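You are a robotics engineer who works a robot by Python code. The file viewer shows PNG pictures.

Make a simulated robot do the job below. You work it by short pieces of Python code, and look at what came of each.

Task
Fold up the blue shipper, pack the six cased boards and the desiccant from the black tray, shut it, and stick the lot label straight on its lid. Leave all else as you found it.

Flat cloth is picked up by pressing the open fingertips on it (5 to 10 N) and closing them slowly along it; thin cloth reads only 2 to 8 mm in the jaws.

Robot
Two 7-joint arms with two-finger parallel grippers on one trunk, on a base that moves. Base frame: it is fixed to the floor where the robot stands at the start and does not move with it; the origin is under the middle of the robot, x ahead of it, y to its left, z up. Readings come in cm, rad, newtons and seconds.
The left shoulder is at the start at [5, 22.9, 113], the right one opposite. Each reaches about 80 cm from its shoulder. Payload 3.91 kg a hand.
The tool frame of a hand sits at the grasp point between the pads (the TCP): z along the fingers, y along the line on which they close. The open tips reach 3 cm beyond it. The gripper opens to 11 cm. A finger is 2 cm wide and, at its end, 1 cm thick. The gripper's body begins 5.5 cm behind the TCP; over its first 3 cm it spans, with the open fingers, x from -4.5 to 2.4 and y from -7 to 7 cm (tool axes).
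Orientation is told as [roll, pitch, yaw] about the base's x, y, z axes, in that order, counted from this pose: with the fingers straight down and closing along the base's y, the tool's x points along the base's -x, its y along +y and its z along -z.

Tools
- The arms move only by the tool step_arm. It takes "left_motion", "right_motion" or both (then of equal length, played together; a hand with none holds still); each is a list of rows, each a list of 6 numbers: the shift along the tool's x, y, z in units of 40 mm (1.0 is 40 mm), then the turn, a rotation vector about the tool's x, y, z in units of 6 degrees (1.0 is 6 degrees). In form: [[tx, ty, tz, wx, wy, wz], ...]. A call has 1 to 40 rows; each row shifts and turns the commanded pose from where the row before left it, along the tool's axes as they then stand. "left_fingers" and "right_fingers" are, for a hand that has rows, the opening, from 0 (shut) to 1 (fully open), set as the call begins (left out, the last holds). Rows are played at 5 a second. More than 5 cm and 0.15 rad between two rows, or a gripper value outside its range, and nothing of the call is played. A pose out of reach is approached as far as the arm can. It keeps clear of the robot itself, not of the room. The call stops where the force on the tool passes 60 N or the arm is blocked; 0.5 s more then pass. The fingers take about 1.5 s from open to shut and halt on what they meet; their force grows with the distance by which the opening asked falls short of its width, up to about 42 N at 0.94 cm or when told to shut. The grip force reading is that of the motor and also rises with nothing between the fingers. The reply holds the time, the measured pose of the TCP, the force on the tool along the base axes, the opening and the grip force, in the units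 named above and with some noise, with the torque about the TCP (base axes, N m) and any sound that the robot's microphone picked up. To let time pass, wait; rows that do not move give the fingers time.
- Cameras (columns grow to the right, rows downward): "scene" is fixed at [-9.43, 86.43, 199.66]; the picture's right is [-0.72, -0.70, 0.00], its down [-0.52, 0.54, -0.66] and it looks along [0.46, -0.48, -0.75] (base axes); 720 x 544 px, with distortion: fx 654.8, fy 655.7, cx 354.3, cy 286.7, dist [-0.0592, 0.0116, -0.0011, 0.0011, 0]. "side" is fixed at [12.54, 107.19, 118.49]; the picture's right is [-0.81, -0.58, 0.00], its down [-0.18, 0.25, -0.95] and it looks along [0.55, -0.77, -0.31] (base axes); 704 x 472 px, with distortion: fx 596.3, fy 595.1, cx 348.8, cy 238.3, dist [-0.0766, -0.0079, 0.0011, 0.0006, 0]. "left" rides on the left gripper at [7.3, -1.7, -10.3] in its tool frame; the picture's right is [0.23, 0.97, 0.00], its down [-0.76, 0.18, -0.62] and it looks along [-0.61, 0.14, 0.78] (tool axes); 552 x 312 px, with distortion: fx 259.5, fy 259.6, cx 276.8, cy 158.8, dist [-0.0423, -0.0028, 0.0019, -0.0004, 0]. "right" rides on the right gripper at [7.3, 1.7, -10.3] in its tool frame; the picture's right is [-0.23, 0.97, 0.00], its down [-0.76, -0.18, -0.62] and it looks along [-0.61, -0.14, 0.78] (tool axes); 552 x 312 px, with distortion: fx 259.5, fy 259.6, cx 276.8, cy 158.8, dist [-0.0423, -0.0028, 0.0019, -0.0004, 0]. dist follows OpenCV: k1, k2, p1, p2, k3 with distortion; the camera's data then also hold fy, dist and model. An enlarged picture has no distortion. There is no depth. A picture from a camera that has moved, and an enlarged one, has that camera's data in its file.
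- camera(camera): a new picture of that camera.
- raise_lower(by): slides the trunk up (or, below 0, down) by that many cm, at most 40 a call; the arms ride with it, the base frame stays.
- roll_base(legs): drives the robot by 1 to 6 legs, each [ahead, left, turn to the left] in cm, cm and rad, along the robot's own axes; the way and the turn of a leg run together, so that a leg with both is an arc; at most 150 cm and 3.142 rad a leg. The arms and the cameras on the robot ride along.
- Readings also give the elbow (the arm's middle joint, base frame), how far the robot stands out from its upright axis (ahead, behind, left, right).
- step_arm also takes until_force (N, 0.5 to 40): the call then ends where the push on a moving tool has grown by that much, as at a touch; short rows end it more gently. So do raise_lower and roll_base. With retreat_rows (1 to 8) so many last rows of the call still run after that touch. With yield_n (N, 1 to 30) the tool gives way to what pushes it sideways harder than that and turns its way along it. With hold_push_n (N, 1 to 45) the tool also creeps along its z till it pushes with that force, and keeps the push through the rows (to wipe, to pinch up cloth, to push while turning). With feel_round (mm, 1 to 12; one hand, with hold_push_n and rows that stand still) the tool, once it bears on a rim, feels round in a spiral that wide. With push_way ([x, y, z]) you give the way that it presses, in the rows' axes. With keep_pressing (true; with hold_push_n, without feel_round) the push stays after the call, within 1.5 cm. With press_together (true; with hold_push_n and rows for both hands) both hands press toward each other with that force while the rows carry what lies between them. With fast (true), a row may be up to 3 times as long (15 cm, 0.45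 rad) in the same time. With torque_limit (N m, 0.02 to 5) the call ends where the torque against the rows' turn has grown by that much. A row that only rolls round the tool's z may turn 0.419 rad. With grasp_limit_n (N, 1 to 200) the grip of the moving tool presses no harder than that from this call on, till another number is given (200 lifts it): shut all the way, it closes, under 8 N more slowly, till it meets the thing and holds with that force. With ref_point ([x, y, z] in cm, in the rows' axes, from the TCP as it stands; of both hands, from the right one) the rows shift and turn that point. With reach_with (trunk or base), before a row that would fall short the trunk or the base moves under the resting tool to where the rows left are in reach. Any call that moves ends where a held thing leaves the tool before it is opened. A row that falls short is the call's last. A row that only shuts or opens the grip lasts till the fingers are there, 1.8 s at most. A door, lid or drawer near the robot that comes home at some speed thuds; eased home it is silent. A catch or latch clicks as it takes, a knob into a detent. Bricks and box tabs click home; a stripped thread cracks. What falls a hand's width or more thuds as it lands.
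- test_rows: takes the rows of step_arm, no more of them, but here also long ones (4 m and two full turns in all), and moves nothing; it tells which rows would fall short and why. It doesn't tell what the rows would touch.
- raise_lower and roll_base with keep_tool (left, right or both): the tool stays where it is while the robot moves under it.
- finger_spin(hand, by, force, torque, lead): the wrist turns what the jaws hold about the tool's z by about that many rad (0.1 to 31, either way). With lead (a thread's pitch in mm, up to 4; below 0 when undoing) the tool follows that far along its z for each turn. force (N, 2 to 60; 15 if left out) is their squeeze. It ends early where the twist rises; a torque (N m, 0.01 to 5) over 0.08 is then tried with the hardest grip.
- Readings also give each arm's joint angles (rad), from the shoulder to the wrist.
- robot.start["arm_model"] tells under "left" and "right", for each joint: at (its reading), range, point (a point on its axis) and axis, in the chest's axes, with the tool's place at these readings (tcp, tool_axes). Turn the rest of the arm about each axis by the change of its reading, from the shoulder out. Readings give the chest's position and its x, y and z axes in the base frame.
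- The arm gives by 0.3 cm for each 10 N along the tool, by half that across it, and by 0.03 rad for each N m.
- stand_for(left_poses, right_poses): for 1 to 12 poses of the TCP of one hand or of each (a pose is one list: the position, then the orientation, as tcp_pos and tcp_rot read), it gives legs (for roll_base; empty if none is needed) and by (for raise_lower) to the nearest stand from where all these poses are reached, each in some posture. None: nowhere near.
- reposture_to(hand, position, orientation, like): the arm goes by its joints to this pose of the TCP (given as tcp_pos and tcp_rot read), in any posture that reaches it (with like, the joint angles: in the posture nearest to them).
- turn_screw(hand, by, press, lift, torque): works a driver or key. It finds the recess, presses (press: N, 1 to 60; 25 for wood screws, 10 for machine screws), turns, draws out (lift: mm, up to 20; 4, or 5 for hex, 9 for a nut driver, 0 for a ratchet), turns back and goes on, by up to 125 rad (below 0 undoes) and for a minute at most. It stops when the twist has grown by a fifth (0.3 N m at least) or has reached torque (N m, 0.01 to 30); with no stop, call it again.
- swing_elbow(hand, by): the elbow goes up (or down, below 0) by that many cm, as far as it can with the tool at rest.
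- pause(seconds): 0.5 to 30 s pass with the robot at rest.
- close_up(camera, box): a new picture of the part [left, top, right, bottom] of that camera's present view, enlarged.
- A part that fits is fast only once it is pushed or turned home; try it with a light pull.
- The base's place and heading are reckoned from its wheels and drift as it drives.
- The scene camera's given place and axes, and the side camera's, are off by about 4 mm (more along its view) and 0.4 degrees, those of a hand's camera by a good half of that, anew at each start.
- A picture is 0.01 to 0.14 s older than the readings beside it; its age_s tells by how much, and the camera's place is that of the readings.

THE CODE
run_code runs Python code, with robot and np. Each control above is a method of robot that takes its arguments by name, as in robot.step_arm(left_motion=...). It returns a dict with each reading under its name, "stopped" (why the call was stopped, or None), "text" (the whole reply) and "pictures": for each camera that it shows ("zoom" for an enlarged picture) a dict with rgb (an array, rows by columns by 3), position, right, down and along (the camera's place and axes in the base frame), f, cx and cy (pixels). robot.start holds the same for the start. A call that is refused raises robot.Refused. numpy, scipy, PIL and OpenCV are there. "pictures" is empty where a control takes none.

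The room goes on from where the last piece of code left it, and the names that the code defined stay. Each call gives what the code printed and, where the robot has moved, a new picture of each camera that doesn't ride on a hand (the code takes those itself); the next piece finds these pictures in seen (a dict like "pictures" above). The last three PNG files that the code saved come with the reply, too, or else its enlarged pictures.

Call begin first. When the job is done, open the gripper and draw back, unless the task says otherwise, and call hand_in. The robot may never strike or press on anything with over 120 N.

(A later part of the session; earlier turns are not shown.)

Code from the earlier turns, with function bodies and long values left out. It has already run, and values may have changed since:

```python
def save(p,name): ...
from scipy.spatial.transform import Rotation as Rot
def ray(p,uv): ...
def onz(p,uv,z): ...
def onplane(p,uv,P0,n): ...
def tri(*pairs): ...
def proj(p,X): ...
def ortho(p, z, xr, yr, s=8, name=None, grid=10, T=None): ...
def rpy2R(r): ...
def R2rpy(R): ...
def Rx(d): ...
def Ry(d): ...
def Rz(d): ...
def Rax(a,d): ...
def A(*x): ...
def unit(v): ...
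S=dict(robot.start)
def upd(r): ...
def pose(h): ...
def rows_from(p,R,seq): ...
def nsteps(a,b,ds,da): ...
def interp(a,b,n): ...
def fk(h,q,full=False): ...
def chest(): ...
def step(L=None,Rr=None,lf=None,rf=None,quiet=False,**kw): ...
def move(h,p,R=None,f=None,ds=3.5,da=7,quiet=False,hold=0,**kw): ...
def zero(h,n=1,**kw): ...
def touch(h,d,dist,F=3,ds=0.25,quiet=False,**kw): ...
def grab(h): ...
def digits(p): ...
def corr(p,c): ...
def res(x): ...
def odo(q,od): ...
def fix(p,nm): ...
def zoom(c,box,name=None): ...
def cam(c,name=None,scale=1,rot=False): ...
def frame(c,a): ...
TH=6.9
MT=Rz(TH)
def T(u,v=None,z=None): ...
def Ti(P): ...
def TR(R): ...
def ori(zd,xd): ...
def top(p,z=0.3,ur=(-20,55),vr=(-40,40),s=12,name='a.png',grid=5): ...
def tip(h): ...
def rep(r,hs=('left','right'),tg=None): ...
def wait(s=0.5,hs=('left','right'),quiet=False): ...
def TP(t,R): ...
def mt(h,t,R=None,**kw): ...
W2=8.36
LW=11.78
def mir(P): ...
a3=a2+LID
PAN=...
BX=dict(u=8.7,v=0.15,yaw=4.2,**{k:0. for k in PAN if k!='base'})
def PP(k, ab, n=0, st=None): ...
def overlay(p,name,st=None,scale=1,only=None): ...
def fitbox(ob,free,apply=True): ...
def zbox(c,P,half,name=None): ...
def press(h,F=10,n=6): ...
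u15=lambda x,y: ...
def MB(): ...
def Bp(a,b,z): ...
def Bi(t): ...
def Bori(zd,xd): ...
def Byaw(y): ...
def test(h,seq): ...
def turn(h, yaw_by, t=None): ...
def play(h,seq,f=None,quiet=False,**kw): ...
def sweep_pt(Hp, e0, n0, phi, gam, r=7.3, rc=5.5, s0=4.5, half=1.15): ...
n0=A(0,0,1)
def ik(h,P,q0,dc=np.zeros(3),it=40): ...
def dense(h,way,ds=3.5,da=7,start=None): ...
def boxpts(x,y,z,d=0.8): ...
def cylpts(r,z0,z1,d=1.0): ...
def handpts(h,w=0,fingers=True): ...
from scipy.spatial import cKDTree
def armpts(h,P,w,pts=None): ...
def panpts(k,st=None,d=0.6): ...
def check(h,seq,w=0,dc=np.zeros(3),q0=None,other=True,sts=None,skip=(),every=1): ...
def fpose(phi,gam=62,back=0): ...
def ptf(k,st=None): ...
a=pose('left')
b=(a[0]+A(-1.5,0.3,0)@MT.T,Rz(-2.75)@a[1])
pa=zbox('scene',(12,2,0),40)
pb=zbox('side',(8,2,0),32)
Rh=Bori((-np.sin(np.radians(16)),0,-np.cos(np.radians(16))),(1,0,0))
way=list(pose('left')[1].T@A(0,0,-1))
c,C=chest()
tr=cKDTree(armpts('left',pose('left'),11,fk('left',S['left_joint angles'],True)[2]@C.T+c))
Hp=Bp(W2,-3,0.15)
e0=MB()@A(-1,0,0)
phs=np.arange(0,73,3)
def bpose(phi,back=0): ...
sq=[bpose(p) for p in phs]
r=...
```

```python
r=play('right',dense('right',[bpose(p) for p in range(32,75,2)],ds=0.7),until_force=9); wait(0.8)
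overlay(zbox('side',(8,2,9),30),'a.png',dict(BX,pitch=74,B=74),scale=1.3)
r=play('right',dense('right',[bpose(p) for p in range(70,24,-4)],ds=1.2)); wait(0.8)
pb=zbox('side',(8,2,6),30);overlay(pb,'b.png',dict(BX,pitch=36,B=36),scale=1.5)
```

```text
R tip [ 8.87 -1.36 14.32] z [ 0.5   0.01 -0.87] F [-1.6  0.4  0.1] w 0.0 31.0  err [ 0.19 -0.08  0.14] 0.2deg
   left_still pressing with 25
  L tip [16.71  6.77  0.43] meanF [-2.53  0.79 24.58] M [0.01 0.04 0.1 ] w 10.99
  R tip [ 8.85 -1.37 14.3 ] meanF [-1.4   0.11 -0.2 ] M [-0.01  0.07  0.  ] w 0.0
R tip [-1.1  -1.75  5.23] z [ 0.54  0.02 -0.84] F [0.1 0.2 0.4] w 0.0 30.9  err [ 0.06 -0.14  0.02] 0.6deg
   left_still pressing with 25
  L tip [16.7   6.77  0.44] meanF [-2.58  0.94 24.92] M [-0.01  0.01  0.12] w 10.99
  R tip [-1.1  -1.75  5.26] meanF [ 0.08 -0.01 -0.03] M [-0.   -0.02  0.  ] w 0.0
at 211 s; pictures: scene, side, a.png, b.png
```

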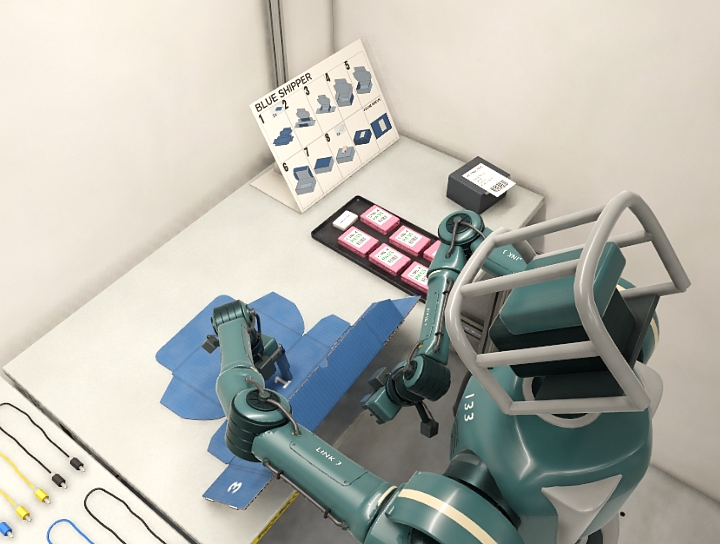

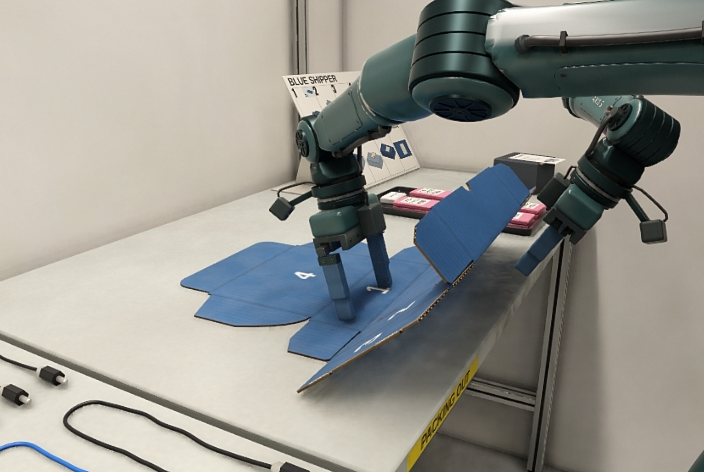

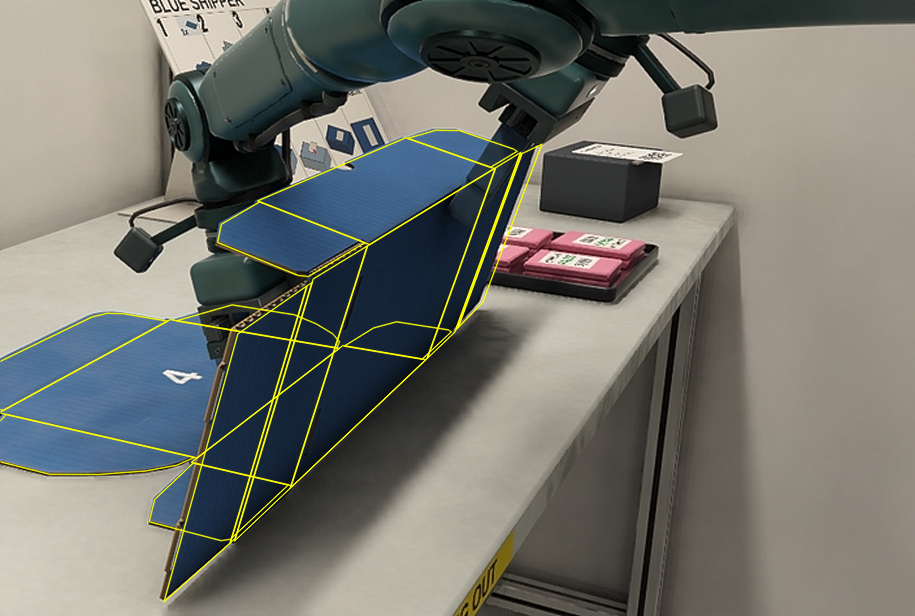

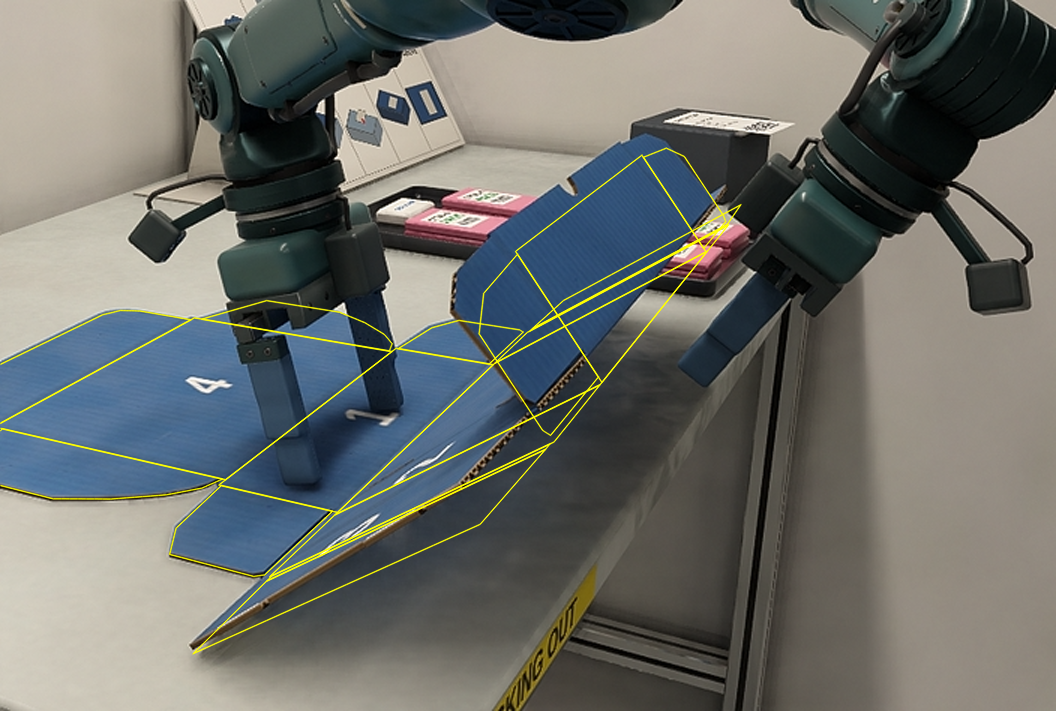

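```python
fitbox([(pb,'eFL',(-13.85,20.47,0),u15(455,309)),(pb,'3L',(-7.8,27.94,0),u15(462,484))],['pitch']); BX['B']=BX['pitch']
mt('right',A(-9,-22,12),Byaw(0))
mt('left',tip('left')+A(0,0,5.5),ds=0.7); mt('left',Bp(11,5,5.8),quiet=True)
def dpose(th,lift=0):
    tl=np.interp(th,[0,42],[0,16]); R=Bori((-np.sin(np.radians(tl)),0,-np.cos(np.radians(tl))),(1,0,0))
    return TP(Bp(W2-6.3*np.cos(np.radians(th))+1.0,4,6.3*np.sin(np.radians(th))+0.3+lift-np.sin(np.radians(tl))),R)
ths=np.arange(42,-1,-3); sq=[dpose(42,1.2)]+[dpose(t,0.3) for t in ths]
check('left',sq,w=11,sts=[BX]+[dict(BX,pitch=t) for t in ths])
play('left',dense('left',sq[:1],ds=1.5))
zbox('side',(8,2,6),30,'a.png')
play('left',dense('left',sq[1:],ds=0.5),until_force=6)
BX['pitch']=0
pb=zbox('side',(14,2,6),34);overlay(pb,'b.png',scale=1.5)
```

```text
{'pitch': 41.06} res [-0.2   0.03 -0.14  0.28]
R tip [ -9.06 -21.99  11.89] z [ 0.  0. -1.] F [ 0.3  0.4 -0.5] w 0.0 30.7  err [-0.07  0.01 -0.11] 0.4deg
   left_still pressing with 25
L tip [16.51  6.77  4.63] z [-0.27 -0.01 -0.96] F [ 0.2  0.2 -0.1] w 11.0 0.0  err [-0.18 -0.01 -1.31] 0.3deg
left 16 {'err': (0.0, 15), 'ang': (0.0, 15), 'marg': (0.39, 15, 3), 'other': (19.8, 15), 'table': (0.6, 15), 'body': (2.3, 0, 'F')} q [ 1.73  0.23 -2.17  1.6  -1.4   1.01  1.32]
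L tip [10.02  5.69  5.65] z [-0.27 -0.01 -0.96] F [-0.4 -0.8 -0.5] w 11.0 0.1  err [ 0.08 -0.09  0.22] 0.4deg
L tip [8.19 5.89 0.45] z [-0.  0. -1.] F [-0.5  0.8 -0.2] w 11.0 0.1  err [-0.13  0.17 -0.15] 0.3deg
at 221 s; pictures: scene, side, a.png, b.png
```

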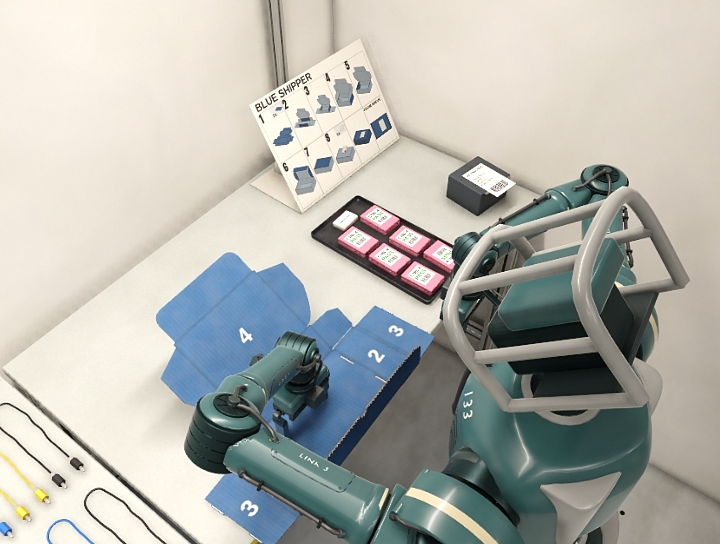

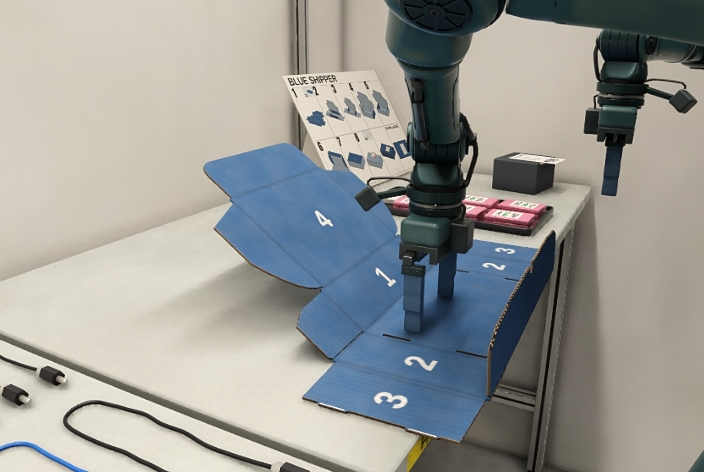

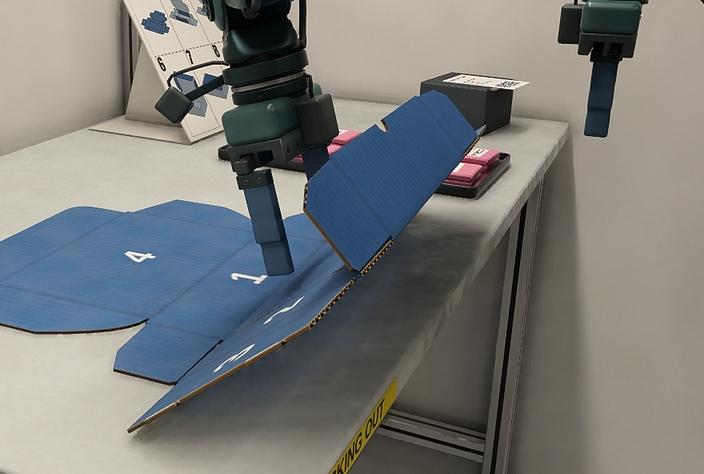

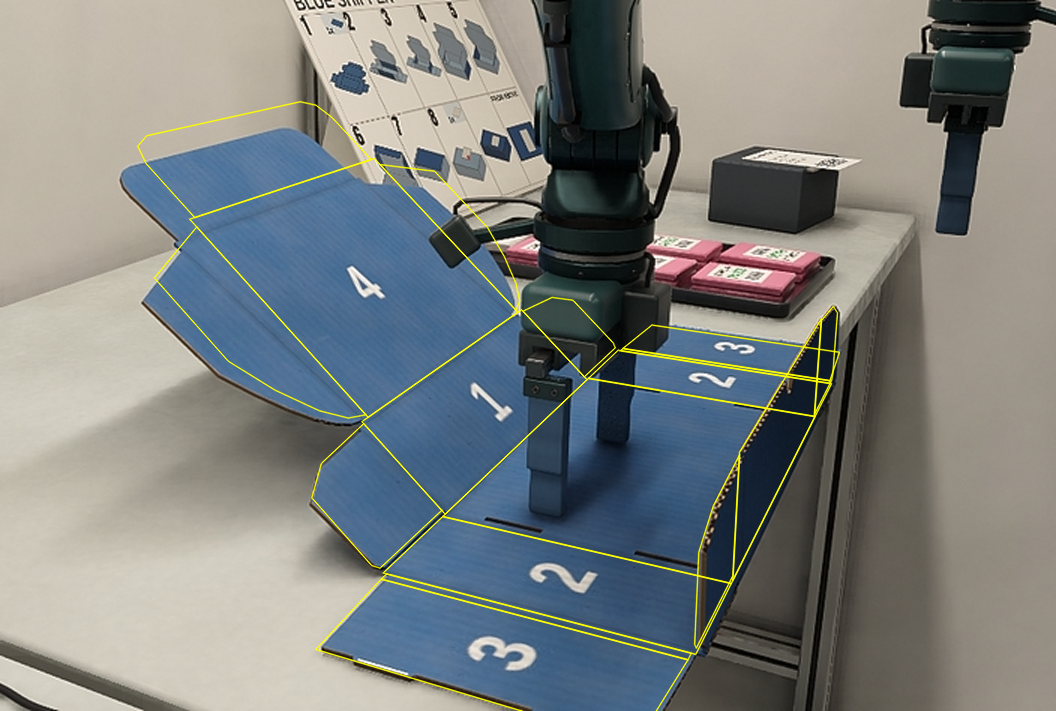

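```python
fitbox([(pb,'wL',(29.2,18.1,0),u15(143,303)),(pb,'eBL',(13.85,20.47,0),u15(310,498)),(pb,'lid',(a3,LW,0),u15(175,244)),(pb,'tuck',(38.1,10.7,0),u15(122,176))],['B','lid','wL'])
mt('left',tip('left')+A(0,0,3),ds=1,quiet=True); mt('left',Bp(0,8,16),quiet=True); mt('left',Bp(-2,30,18))
mt('right',Bp(-1,-22,16),Byaw(0),f=1)
r=upd(robot.roll_base(legs=[[7,0,0]])); rep(r); print(S['robot x, y, heading'],S['chest position'])
mt('right',Bp(0.5,-2,12),Byaw(0),quiet=True); mt('right',Bp(0.5,-2,1.5),quiet=True); press('right',20,8)
pa=zbox('scene',(12,2,5),40); overlay(pa,'a.png',scale=1.5)
pr=cam('right'); overlay(pr,'b.png',scale=2)
pl=cam('left'); overlay(pl,'c.png',scale=2)
```

```text
{'B': 40.41, 'lid': -5.93, 'wL': -2.93} res [-0.22 -0.12  0.04 -0.   -0.01 -0.19 -0.18  0.03]
L tip [ 2.33 32.   18.16] z [ 0. -0. -1.] F [ 1.3  0.2 -0.5] w 11.0 0.0  err [-0.05  0.49  0.16] 0.2deg
R tip [  5.23 -20.5   15.94] z [-0. -0. -1.] F [ 0.7 -0.4  0.5] w 10.26 1.0  err [ 0.1  -0.09 -0.06] 0.2deg
L tip [ 9.09 31.78 18.13] z [-0. -0. -1.] F [ 0.4 -1.1 -0.4] w 11.0 0.1 
R tip [ 11.87 -20.67  15.85] z [-0. -0. -1.] F [-0.4 -0.6  0.8] w 11.01 0.1 
[6.68, 36.65, 0.107] [6.87, 36.47, 120.3]
R tip [ 6.1  -0.27  0.19] z [ 0.  0. -1.] F [-1.6 -3.8 20.6] w 11.01 0.1 
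   right_still pressing with 20
at 236 s; pictures: scene, side, a.png, b.png, c.png
```

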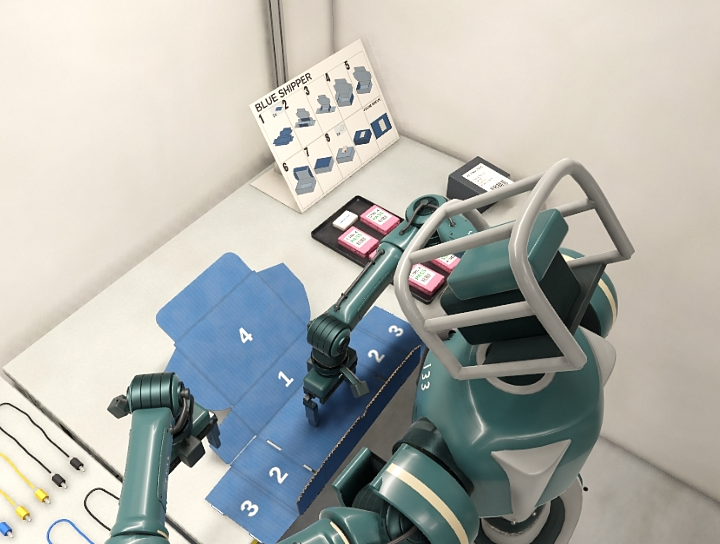

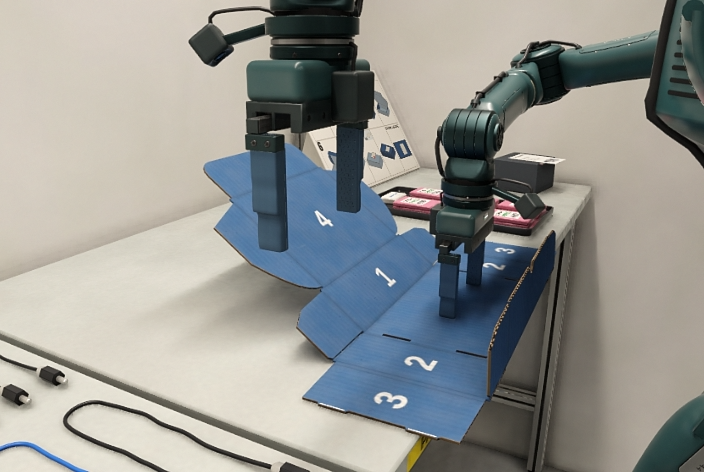

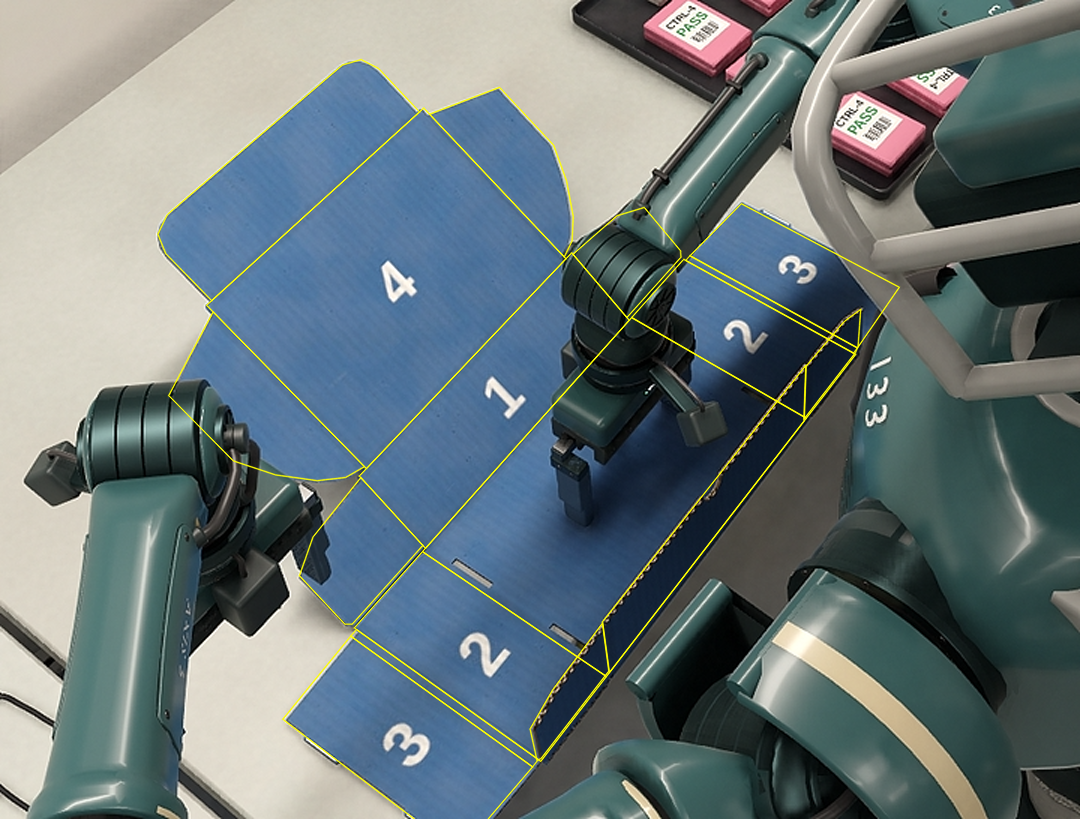

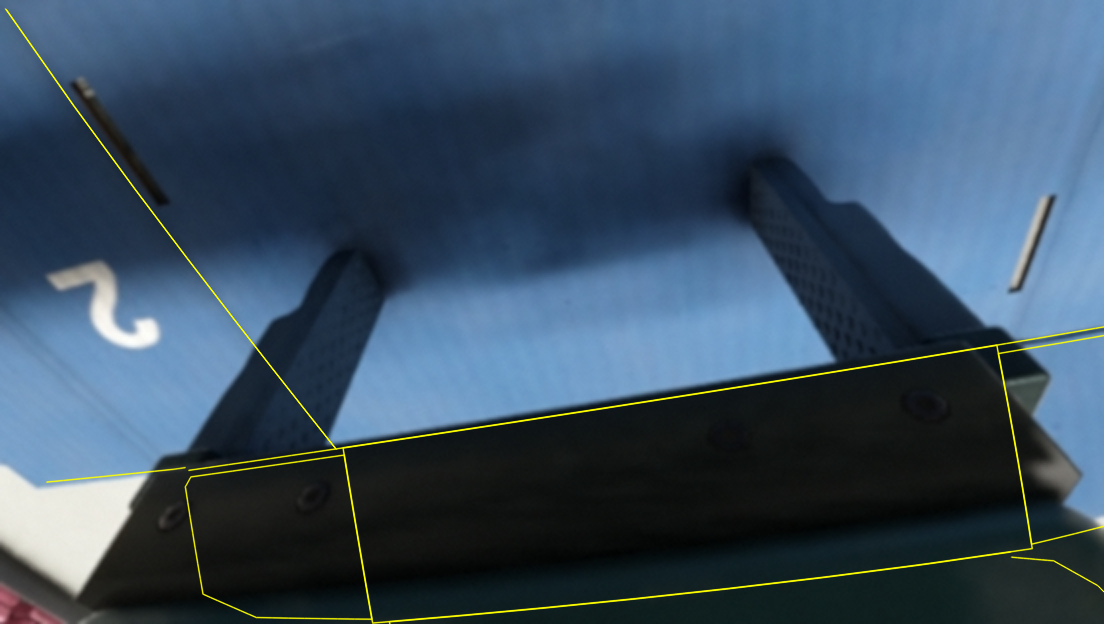

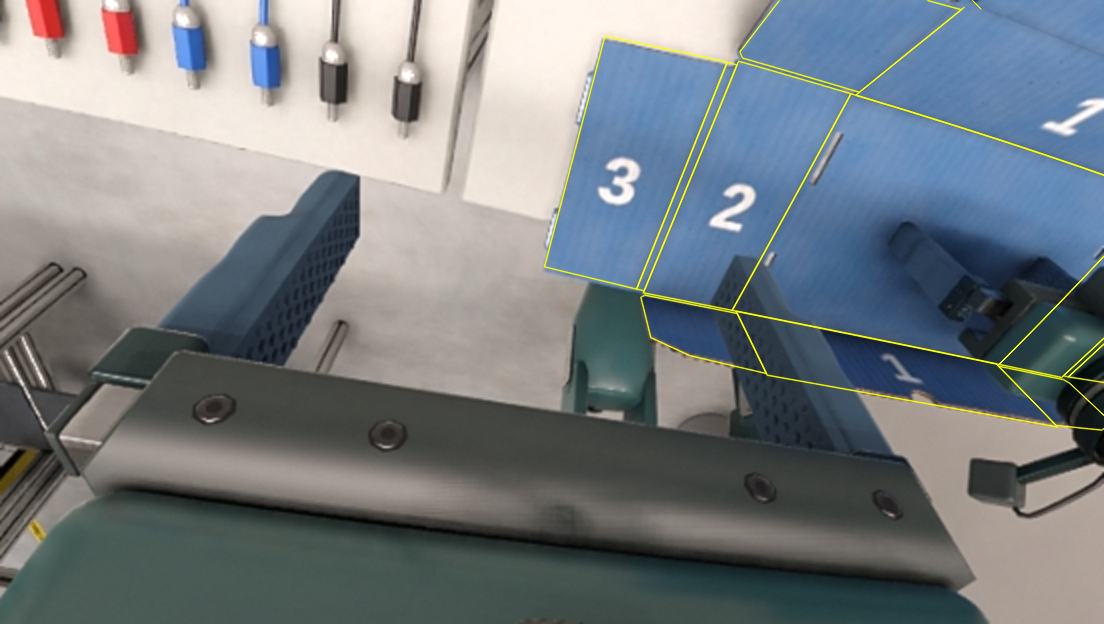

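```python
def lidpose(B,lid,a=24.0,b=10.5,n=0.0,s=1):
    st=dict(BX,B=B,lid=lid); R,t=ptf('lid',st)
    return TP(PP('lid',(a,s*b),n,st),ori(R@A(0,-s,0),R@A(1,0,0)))
p_in=lidpose(BX['B'],BX['lid']); p_out=lidpose(BX['B'],BX['lid'],b=21)
up=(p_out[0]+A(0,0,8),p_out[1])
sq=dense('left',[up,p_out,p_in]); q=check('left',sq,w=4,skip=['wL'])
Bs=np.arange(40,141,5); ls=np.interp(Bs,[40,60],[-5,8])
check('left',[lidpose(B,l) for B,l in zip(Bs,ls)],w=1,q0=q,sts=[dict(BX,B=B,lid=l) for B,l in zip(Bs,ls)],other=False,skip=['wL'])
test('left',[up,p_out,p_in]+[lidpose(B,l) for B,l in zip(Bs,ls)]);
c,C=chest(); tr=cKDTree(armpts('right',pose('right'),11,fk('right',S['right_joint angles'],True)[2]@C.T+c))
for B in (80,85,90,95):
    st=dict(BX,B=B,lid=8); print(B,sorted((round(float(tr.query(panpts(k,st))[0].min()),1),k) for k in PAN if k not in('base',))[:3])
```

```text
left 20 {'err': (0.0, 19), 'ang': (0.0, 19), 'marg': (0.43, 16, 6), 'other': (16.2, 19), 'table': (2.5, 16), 'body': (4.7, 19, 'eBL')} q [ 1.16  0.64 -1.7   0.9   0.14  1.27 -1.13]
left 21 {'err': (0.0, 20), 'ang': (0.0, 20), 'marg': (0.01, 18, 7), 'other': (99,), 'table': (2.4, 20), 'body': (0.1, 20, 'eFL')} q [ 0.01  1.09 -0.65  1.98 -0.46  0.86 -2.99]
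left every row is in reach
80 [(4.4, '2R'), (4.6, 'lid'), (4.8, 'tuck')]
85 [(2.6, 'tuck'), (2.7, 'lid'), (4.2, 'B')]
90 [(0.4, 'tuck'), (0.8, 'lid'), (2.3, 'wR')]
95 [(0.2, 'lid'), (0.2, 'tuck'), (0.6, 'wR')]
at 236 s; pictures: scene, side
```

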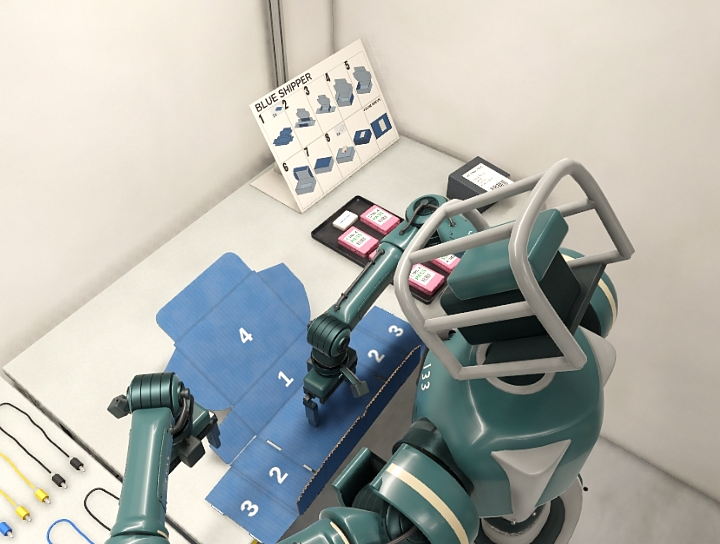

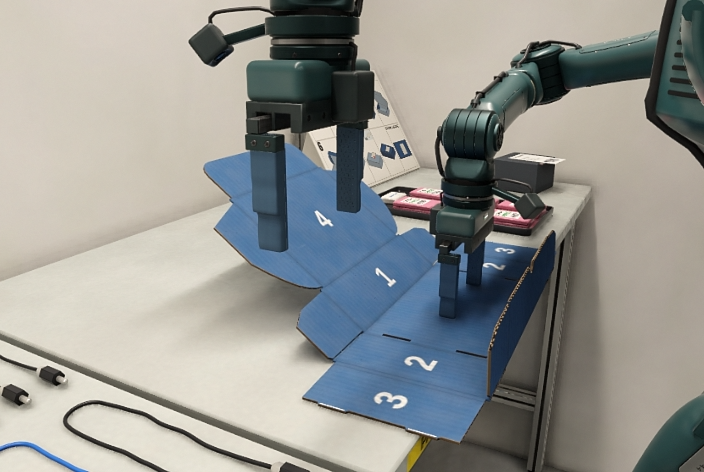

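```python
play('left',dense('left',[up,p_out],ds=2.5),f=0.36)
play('left',dense('left',[lidpose(BX['B'],BX['lid'],a=24,b=11.5)],ds=1),until_force=5)
cam('left','a.png',2)
upd(robot.step_arm(left_motion=[[0]*6]*3,left_fingers=0.1))
Bs=np.arange(42,84,2.5); ls=np.interp(Bs,[40,60],[-5,8]); As=np.interp(Bs,[40,140],[24,22.3])
r=play('left',dense('left',[lidpose(B,l,a,b=11.5) for B,l,a in zip(Bs,ls,As)],ds=0.8),until_force=10); wait(0.6)
BX.update(B=82,lid=8)
overlay(zbox('side',(12,2,12),36),'b.png',scale=1.3)
overlay(zbox('scene',(12,2,10),36),'c.png',scale=1.3)
```

```text
L tip [25.34 23.29  9.7 ] z [ 0.03 -1.   -0.  ] F [-0.3 -1.  -0.4] w 3.96 0.0  err [-0.13 -0.02  0.11] 0.2deg
   right_still pressing with 20
L tip [25.83 13.84  9.53] z [ 0.03 -1.    0.  ] F [0.1 0.1 0.5] w 3.96 0.1  err [ 0.05  0.03 -0.07] 0.3deg
   right_still pressing with 20
L tip [14.52 13.37 14.9 ] z [ 0.04 -1.    0.  ] F [ 1.8 -0.5  1.1] w 1.08 1.2  err [ 0.14 -0.06 -0.11] 0.3deg
   right_still pressing with 20
  L tip [14.52 13.38 14.89] meanF [ 1.56 -0.68  0.66] M [-0.01  0.    0.05] w 1.07
  R tip [ 6.12 -0.26  0.19] meanF [-1.71 -3.38 20.42] M [-0.15  0.06 -0.02] w 11.01
at 253 s; pictures: scene, side, a.png, b.png, c.png
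```

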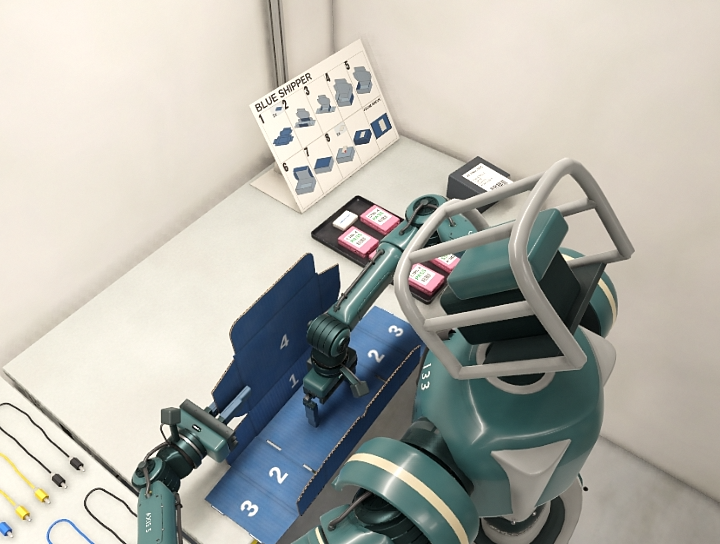

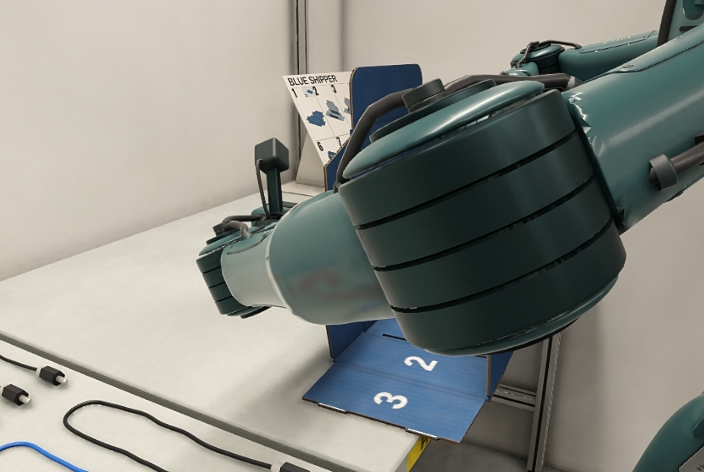

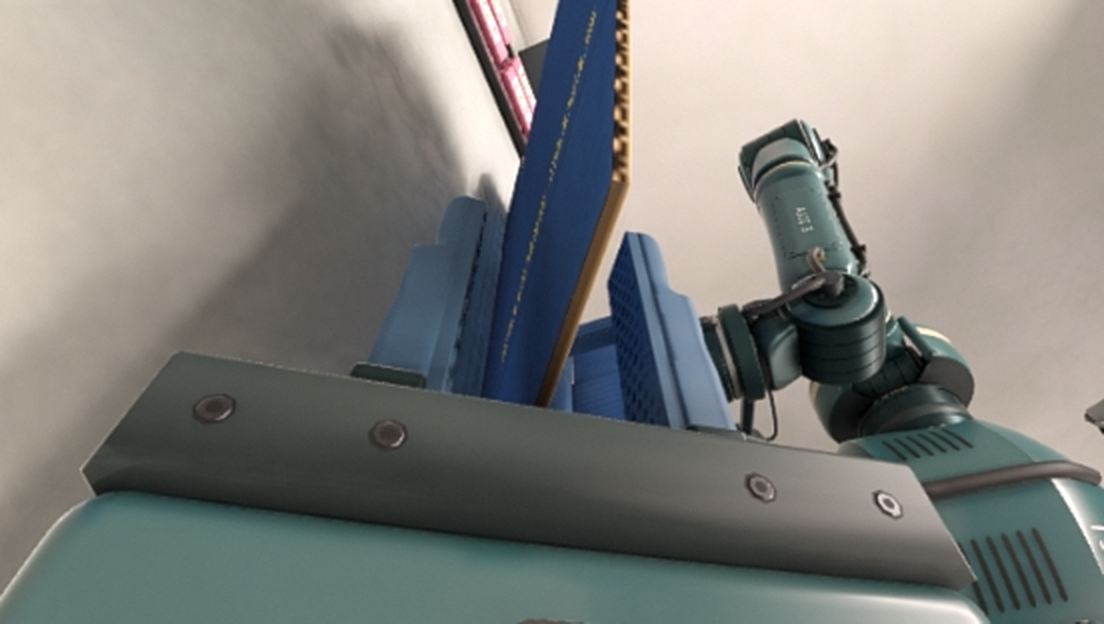

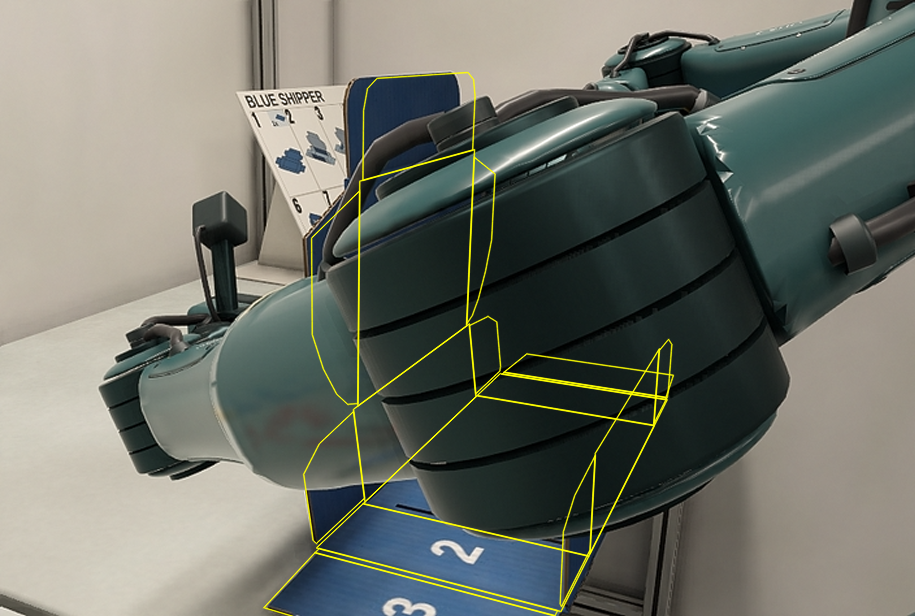

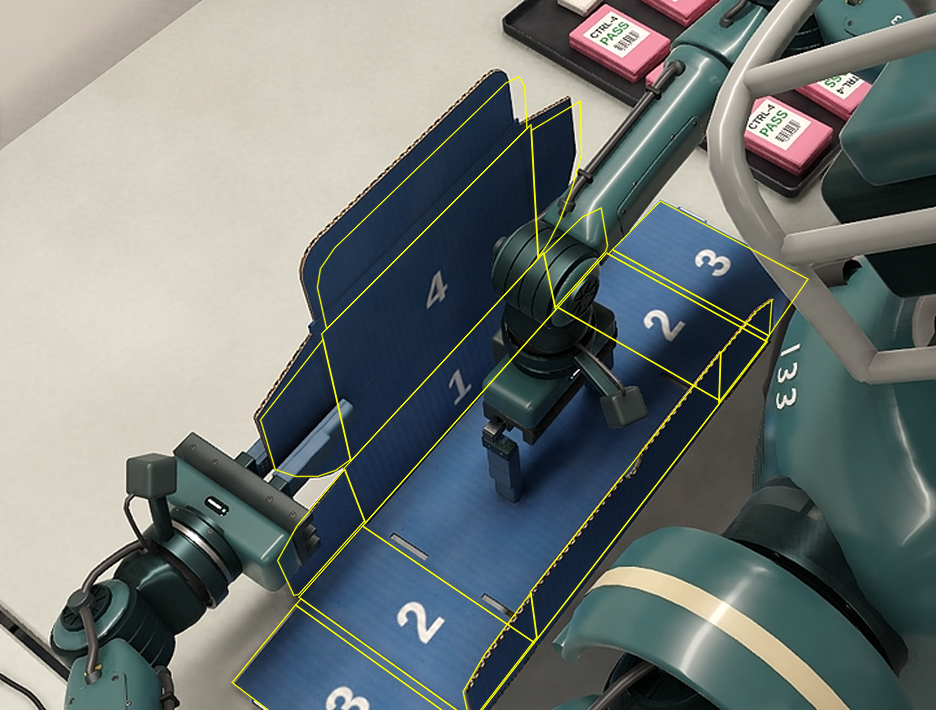

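```python
Bs=np.arange(80,47,-3); ls=np.interp(Bs,[48,82],[-4,4]); As=np.interp(Bs,[40,140],[24,22.3])
play('left',dense('left',[lidpose(B,l,a,b=11.8) for B,l,a in zip(Bs,ls,As)],ds=1)); wait(0.6,['left'])
BX.update(B=50,lid=-4)
mt('right',tip('right')+A(0,0,3),quiet=True); mt('right',Bp(-1,-4,13),quiet=True); mt('right',Bp(-3,-25,14),quiet=True)
turn('right',-270)
mt('right',Bp(1.6,-24.7,4),Byaw(90),f=0.8,quiet=True); mt('right',Bp(1.6,-24.7,1.5),quiet=True); press('right',25,8)
print(S['right_joint angles'])
Bs=np.arange(52,139,2.5); ls=np.interp(Bs,[50,80],[-4,6]); As=np.interp(Bs,[40,140],[24,22.0])
sq=[lidpose(B,l,a,b=12.3) for B,l,a in zip(Bs,ls,As)]
check('left',sq,w=1,sts=[dict(BX,B=B,lid=l) for B,l in zip(Bs,ls)],skip=['wL']); test('left',sq)
c,C=chest(); tr=cKDTree(armpts('right',pose('right'),9,fk('right',S['right_joint angles'],True)[2]@C.T+c))
for B in (80,100,120,138):
    st=dict(BX,B=B,lid=8); print(B,sorted((round(float(tr.query(panpts(k,st))[0].min()),1),k) for k in('lid','wR','tuck','eBR'))[:3])
```

```text
L tip [23.78 13.98 11.66] z [ 0.03 -1.   -0.  ] F [ 0.5 -0.7  0.7] w 1.06 0.1  err [ 0.13 -0.06 -0.01] 0.3deg
   right_still pressing with 20
  L tip [23.77 13.96 11.66] meanF [ 0.29  0.01 -0.54] M [-0.05 -0.    0.  ] w 1.06
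R tip [  3.43 -23.69  14.28] z [-0.  0. -1.] F [ 0.2 -0.8 -0.2] w 11.01 0.0  err [ 0.23 -0.2   0.05] 154.9deg
   right hand out of reach, approached as far as the arm can row 15 (row 15: joint 3, 7 at its end (1 is at the shoulder); short by 0.1 cm and 0.07 rad)
R tip [  4.59 -23.98   8.57] z [-0.02  0.02 -1.  ] F [0.7 0.4 0.5] w 8.8 0.0 
   right_still pressing with 25
   right hand out of reach, approached as far as the arm can row 2 (row 2: joint 3, 7 at its end (1 is at the shoulder); short by 0.0 cm and 0.0 rad)
[2.257, 0.916, -2.576, 2.224, 1.688, -0.991, 3.007]
left 35 {'err': (0.0, 34), 'ang': (0.0, 34), 'marg': (0.07, 33, 7), 'other': (29.7, 17), 'table': (1.9, 34), 'body': (0.3, 34, 'eFL')} q [ 0.1   1.1  -0.71  1.88 -0.41  0.94 -2.93]
left every row is in reach
80 [(4.1, 'wR'), (7.7, 'lid'), (8.2, 'tuck')]
100 [(0.5, 'wR'), (5.0, 'lid'), (5.6, 'tuck')]
120 [(3.7, 'wR'), (7.5, 'eBR'), (9.0, 'lid')]
138 [(3.9, 'wR'), (7.8, 'eBR'), (10.0, 'lid')]
at 269 s; pictures: scene, side
```

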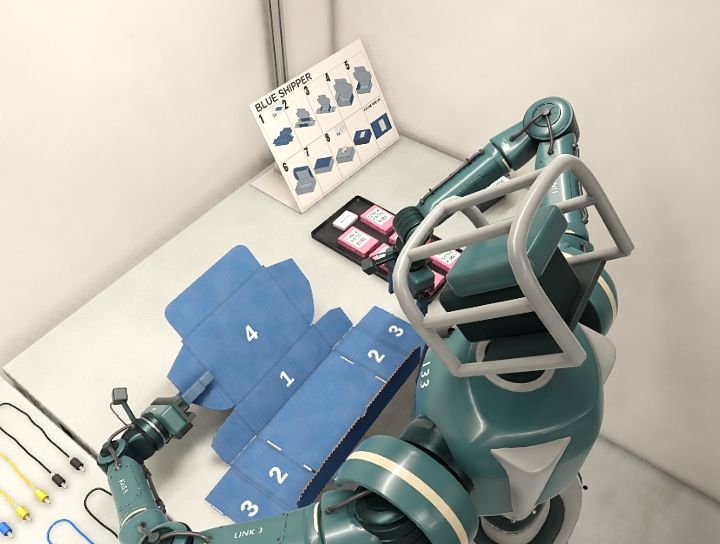

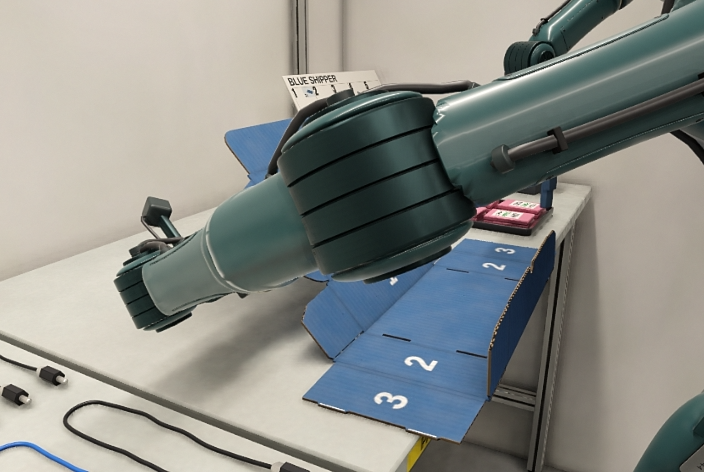

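```python
class Short(Exception): pass
_step0=step
def step(L=None,Rr=None,lf=None,rf=None,quiet=False,lax=False,**kw):
    r=_step0(L,Rr,lf,rf,quiet,**kw)
    bad=[(k,r[k]) for k in r if 'out of reach' in k]
    for h,x in(('left',L),('right',Rr)):
        if x is not None and not r.get('stopped') and 'hold_push_n' not in kw and 'yield_n' not in kw:
            e=np.linalg.norm(pose(h)[0]-x[-1][0]); an=np.degrees(Rot.from_matrix(pose(h)[1].T@x[-1][1]).magnitude())
            if e>2 or an>4: bad.append((h,'err',e,an))
    if bad:
        print('SHORT',bad)
        if not lax and any(b[1]=='err' for b in bad): raise Short()
    return r
def yawof(h): return np.degrees(S[h+'_tcp_rot'][2])-TH-BX['yaw']
print(yawof('right'),S['right_joint angles'])
mt('right',tip('right')+A(0,0,6))
turn('right',90-yawof('right'))
mt('right',Bp(1.6,-24.7,4),Byaw(90),f=0.8,quiet=True); mt('right',Bp(1.6,-24.7,1.5),quiet=True); press('right',25,8)
print(S['right_joint angles'])
c,C=chest(); tr=cKDTree(armpts('right',pose('right'),9,fk('right',S['right_joint angles'],True)[2]@C.T+c))
for B in (80,100,120,138):
    st=dict(BX,B=B,lid=8); print(B,sorted((round(float(tr.query(panpts(k,st))[0].min()),1),k) for k in('lid','wR','tuck','eBR'))[:3])
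for B in (125,130,135,138):
    st=dict(BX,B=B,lid=6); P=lidpose(B,6,22,12.3); print(B,cKDTree(handpts('left',1)@P[1].T+P[0]).query(panpts('eFL',st))[0].min())
```

```text
-114.50913545822443 [2.257, 0.916, -2.576, 2.224, 1.688, -0.991, 3.007]
R tip [  4.53 -23.82  14.6 ] z [-0.01  0.02 -1.  ] F [0.3 0.5 0. ] w 8.8 0.0  err [-0.06  0.16  0.03] 0.1deg
R tip [  4.57 -24.04  14.53] z [ 0.02 -0.02 -1.  ] F [ 1.3 -0.1 -0.6] w 8.8 0.0  err [-0.07 -0.1  -0.07] 0.4deg
R tip [  7.62 -22.8    0.28] z [ 0. -0. -1.] F [-2.4 -3.6 26.5] w 8.8 0.1 
   right_still pressing with 25
[1.686, 0.935, -2.161, 2.039, 1.398, -1.101, -0.496]
80 [(3.1, 'eBR'), (4.3, 'wR'), (9.8, 'lid')]
100 [(1.7, 'wR'), (2.8, 'eBR'), (7.9, 'lid')]
120 [(1.8, 'wR'), (2.8, 'eBR'), (8.2, 'lid')]
138 [(2.4, 'wR'), (2.8, 'eBR'), (8.2, 'lid')]
125 2.615004158734174
130 1.3711820193885578
135 0.4005401065275348
138 0.3394879900704488
at 282 s; pictures: scene, side
```

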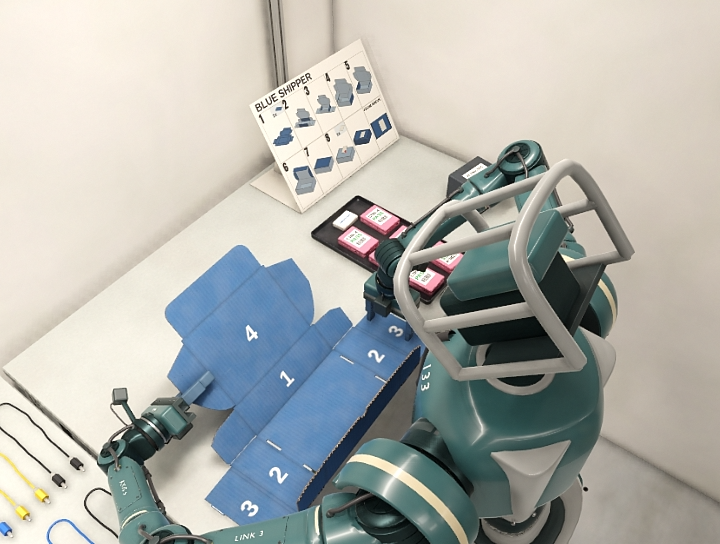

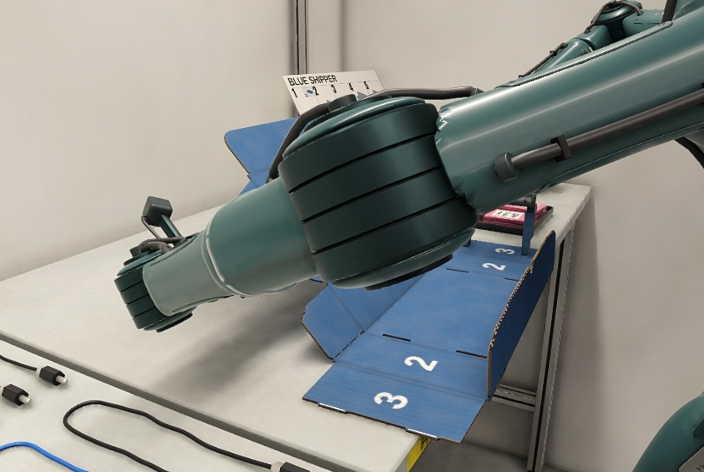

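```python
def lp(B,back=False): return lidpose(B,np.interp(B,[50,80],[-4,5]),np.interp(B,[40,140],[24,22.0]),b=12.5)
r=play('left',dense('left',[lp(B) for B in np.arange(52,111,2.5)],ds=0.8),until_force=10); wait(0.6)
overlay(zbox('scene',(8,2,10),34),'a.png',dict(BX,B=110,lid=5),scale=1.3)
if not r.get('stopped'):
    r=play('left',dense('left',[lp(B) for B in np.arange(112,135.1,2.3)],ds=0.6),until_force=10); wait(0.6)
    BX.update(B=135,lid=5)
    pa=zbox('scene',(5,2,8),34); overlay(pa,'b.png',scale=1.5)
    pl=cam('left'); overlay(pl,'c.png',scale=2)
```

```text
L tip [ 8.07 14.08 13.31] z [ 0.03 -1.    0.  ] F [1.6 0.6 1.4] w 1.07 1.0  err [ 0.06 -0.13 -0.05] 0.0deg
   right_still pressing with 25
  L tip [ 8.07 14.06 13.3 ] meanF [0.82 0.43 1.01] M [-0.04  0.01  0.02] w 1.07
  R tip [  7.63 -22.8    0.28] meanF [-2.65 -3.8  25.45] M [-0.07  0.13 -0.01] w 8.8
L tip [ 3.44 14.22  9.65] z [ 0.03 -1.   -0.  ] F [0.5 0.5 2.2] w 1.07 1.1  err [0.21 0.18 0.2 ] 0.2deg
   right_still pressing with 25
  L tip [ 3.48 14.22  9.65] meanF [0.56 0.28 1.74] M [-0.07  0.01  0.01] w 1.07
  R tip [  7.63 -22.8    0.28] meanF [-1.86 -3.99 25.81] M [-0.08  0.26 -0.03] w 8.81
at 294 s; pictures: scene, side, a.png, b.png, c.png
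```

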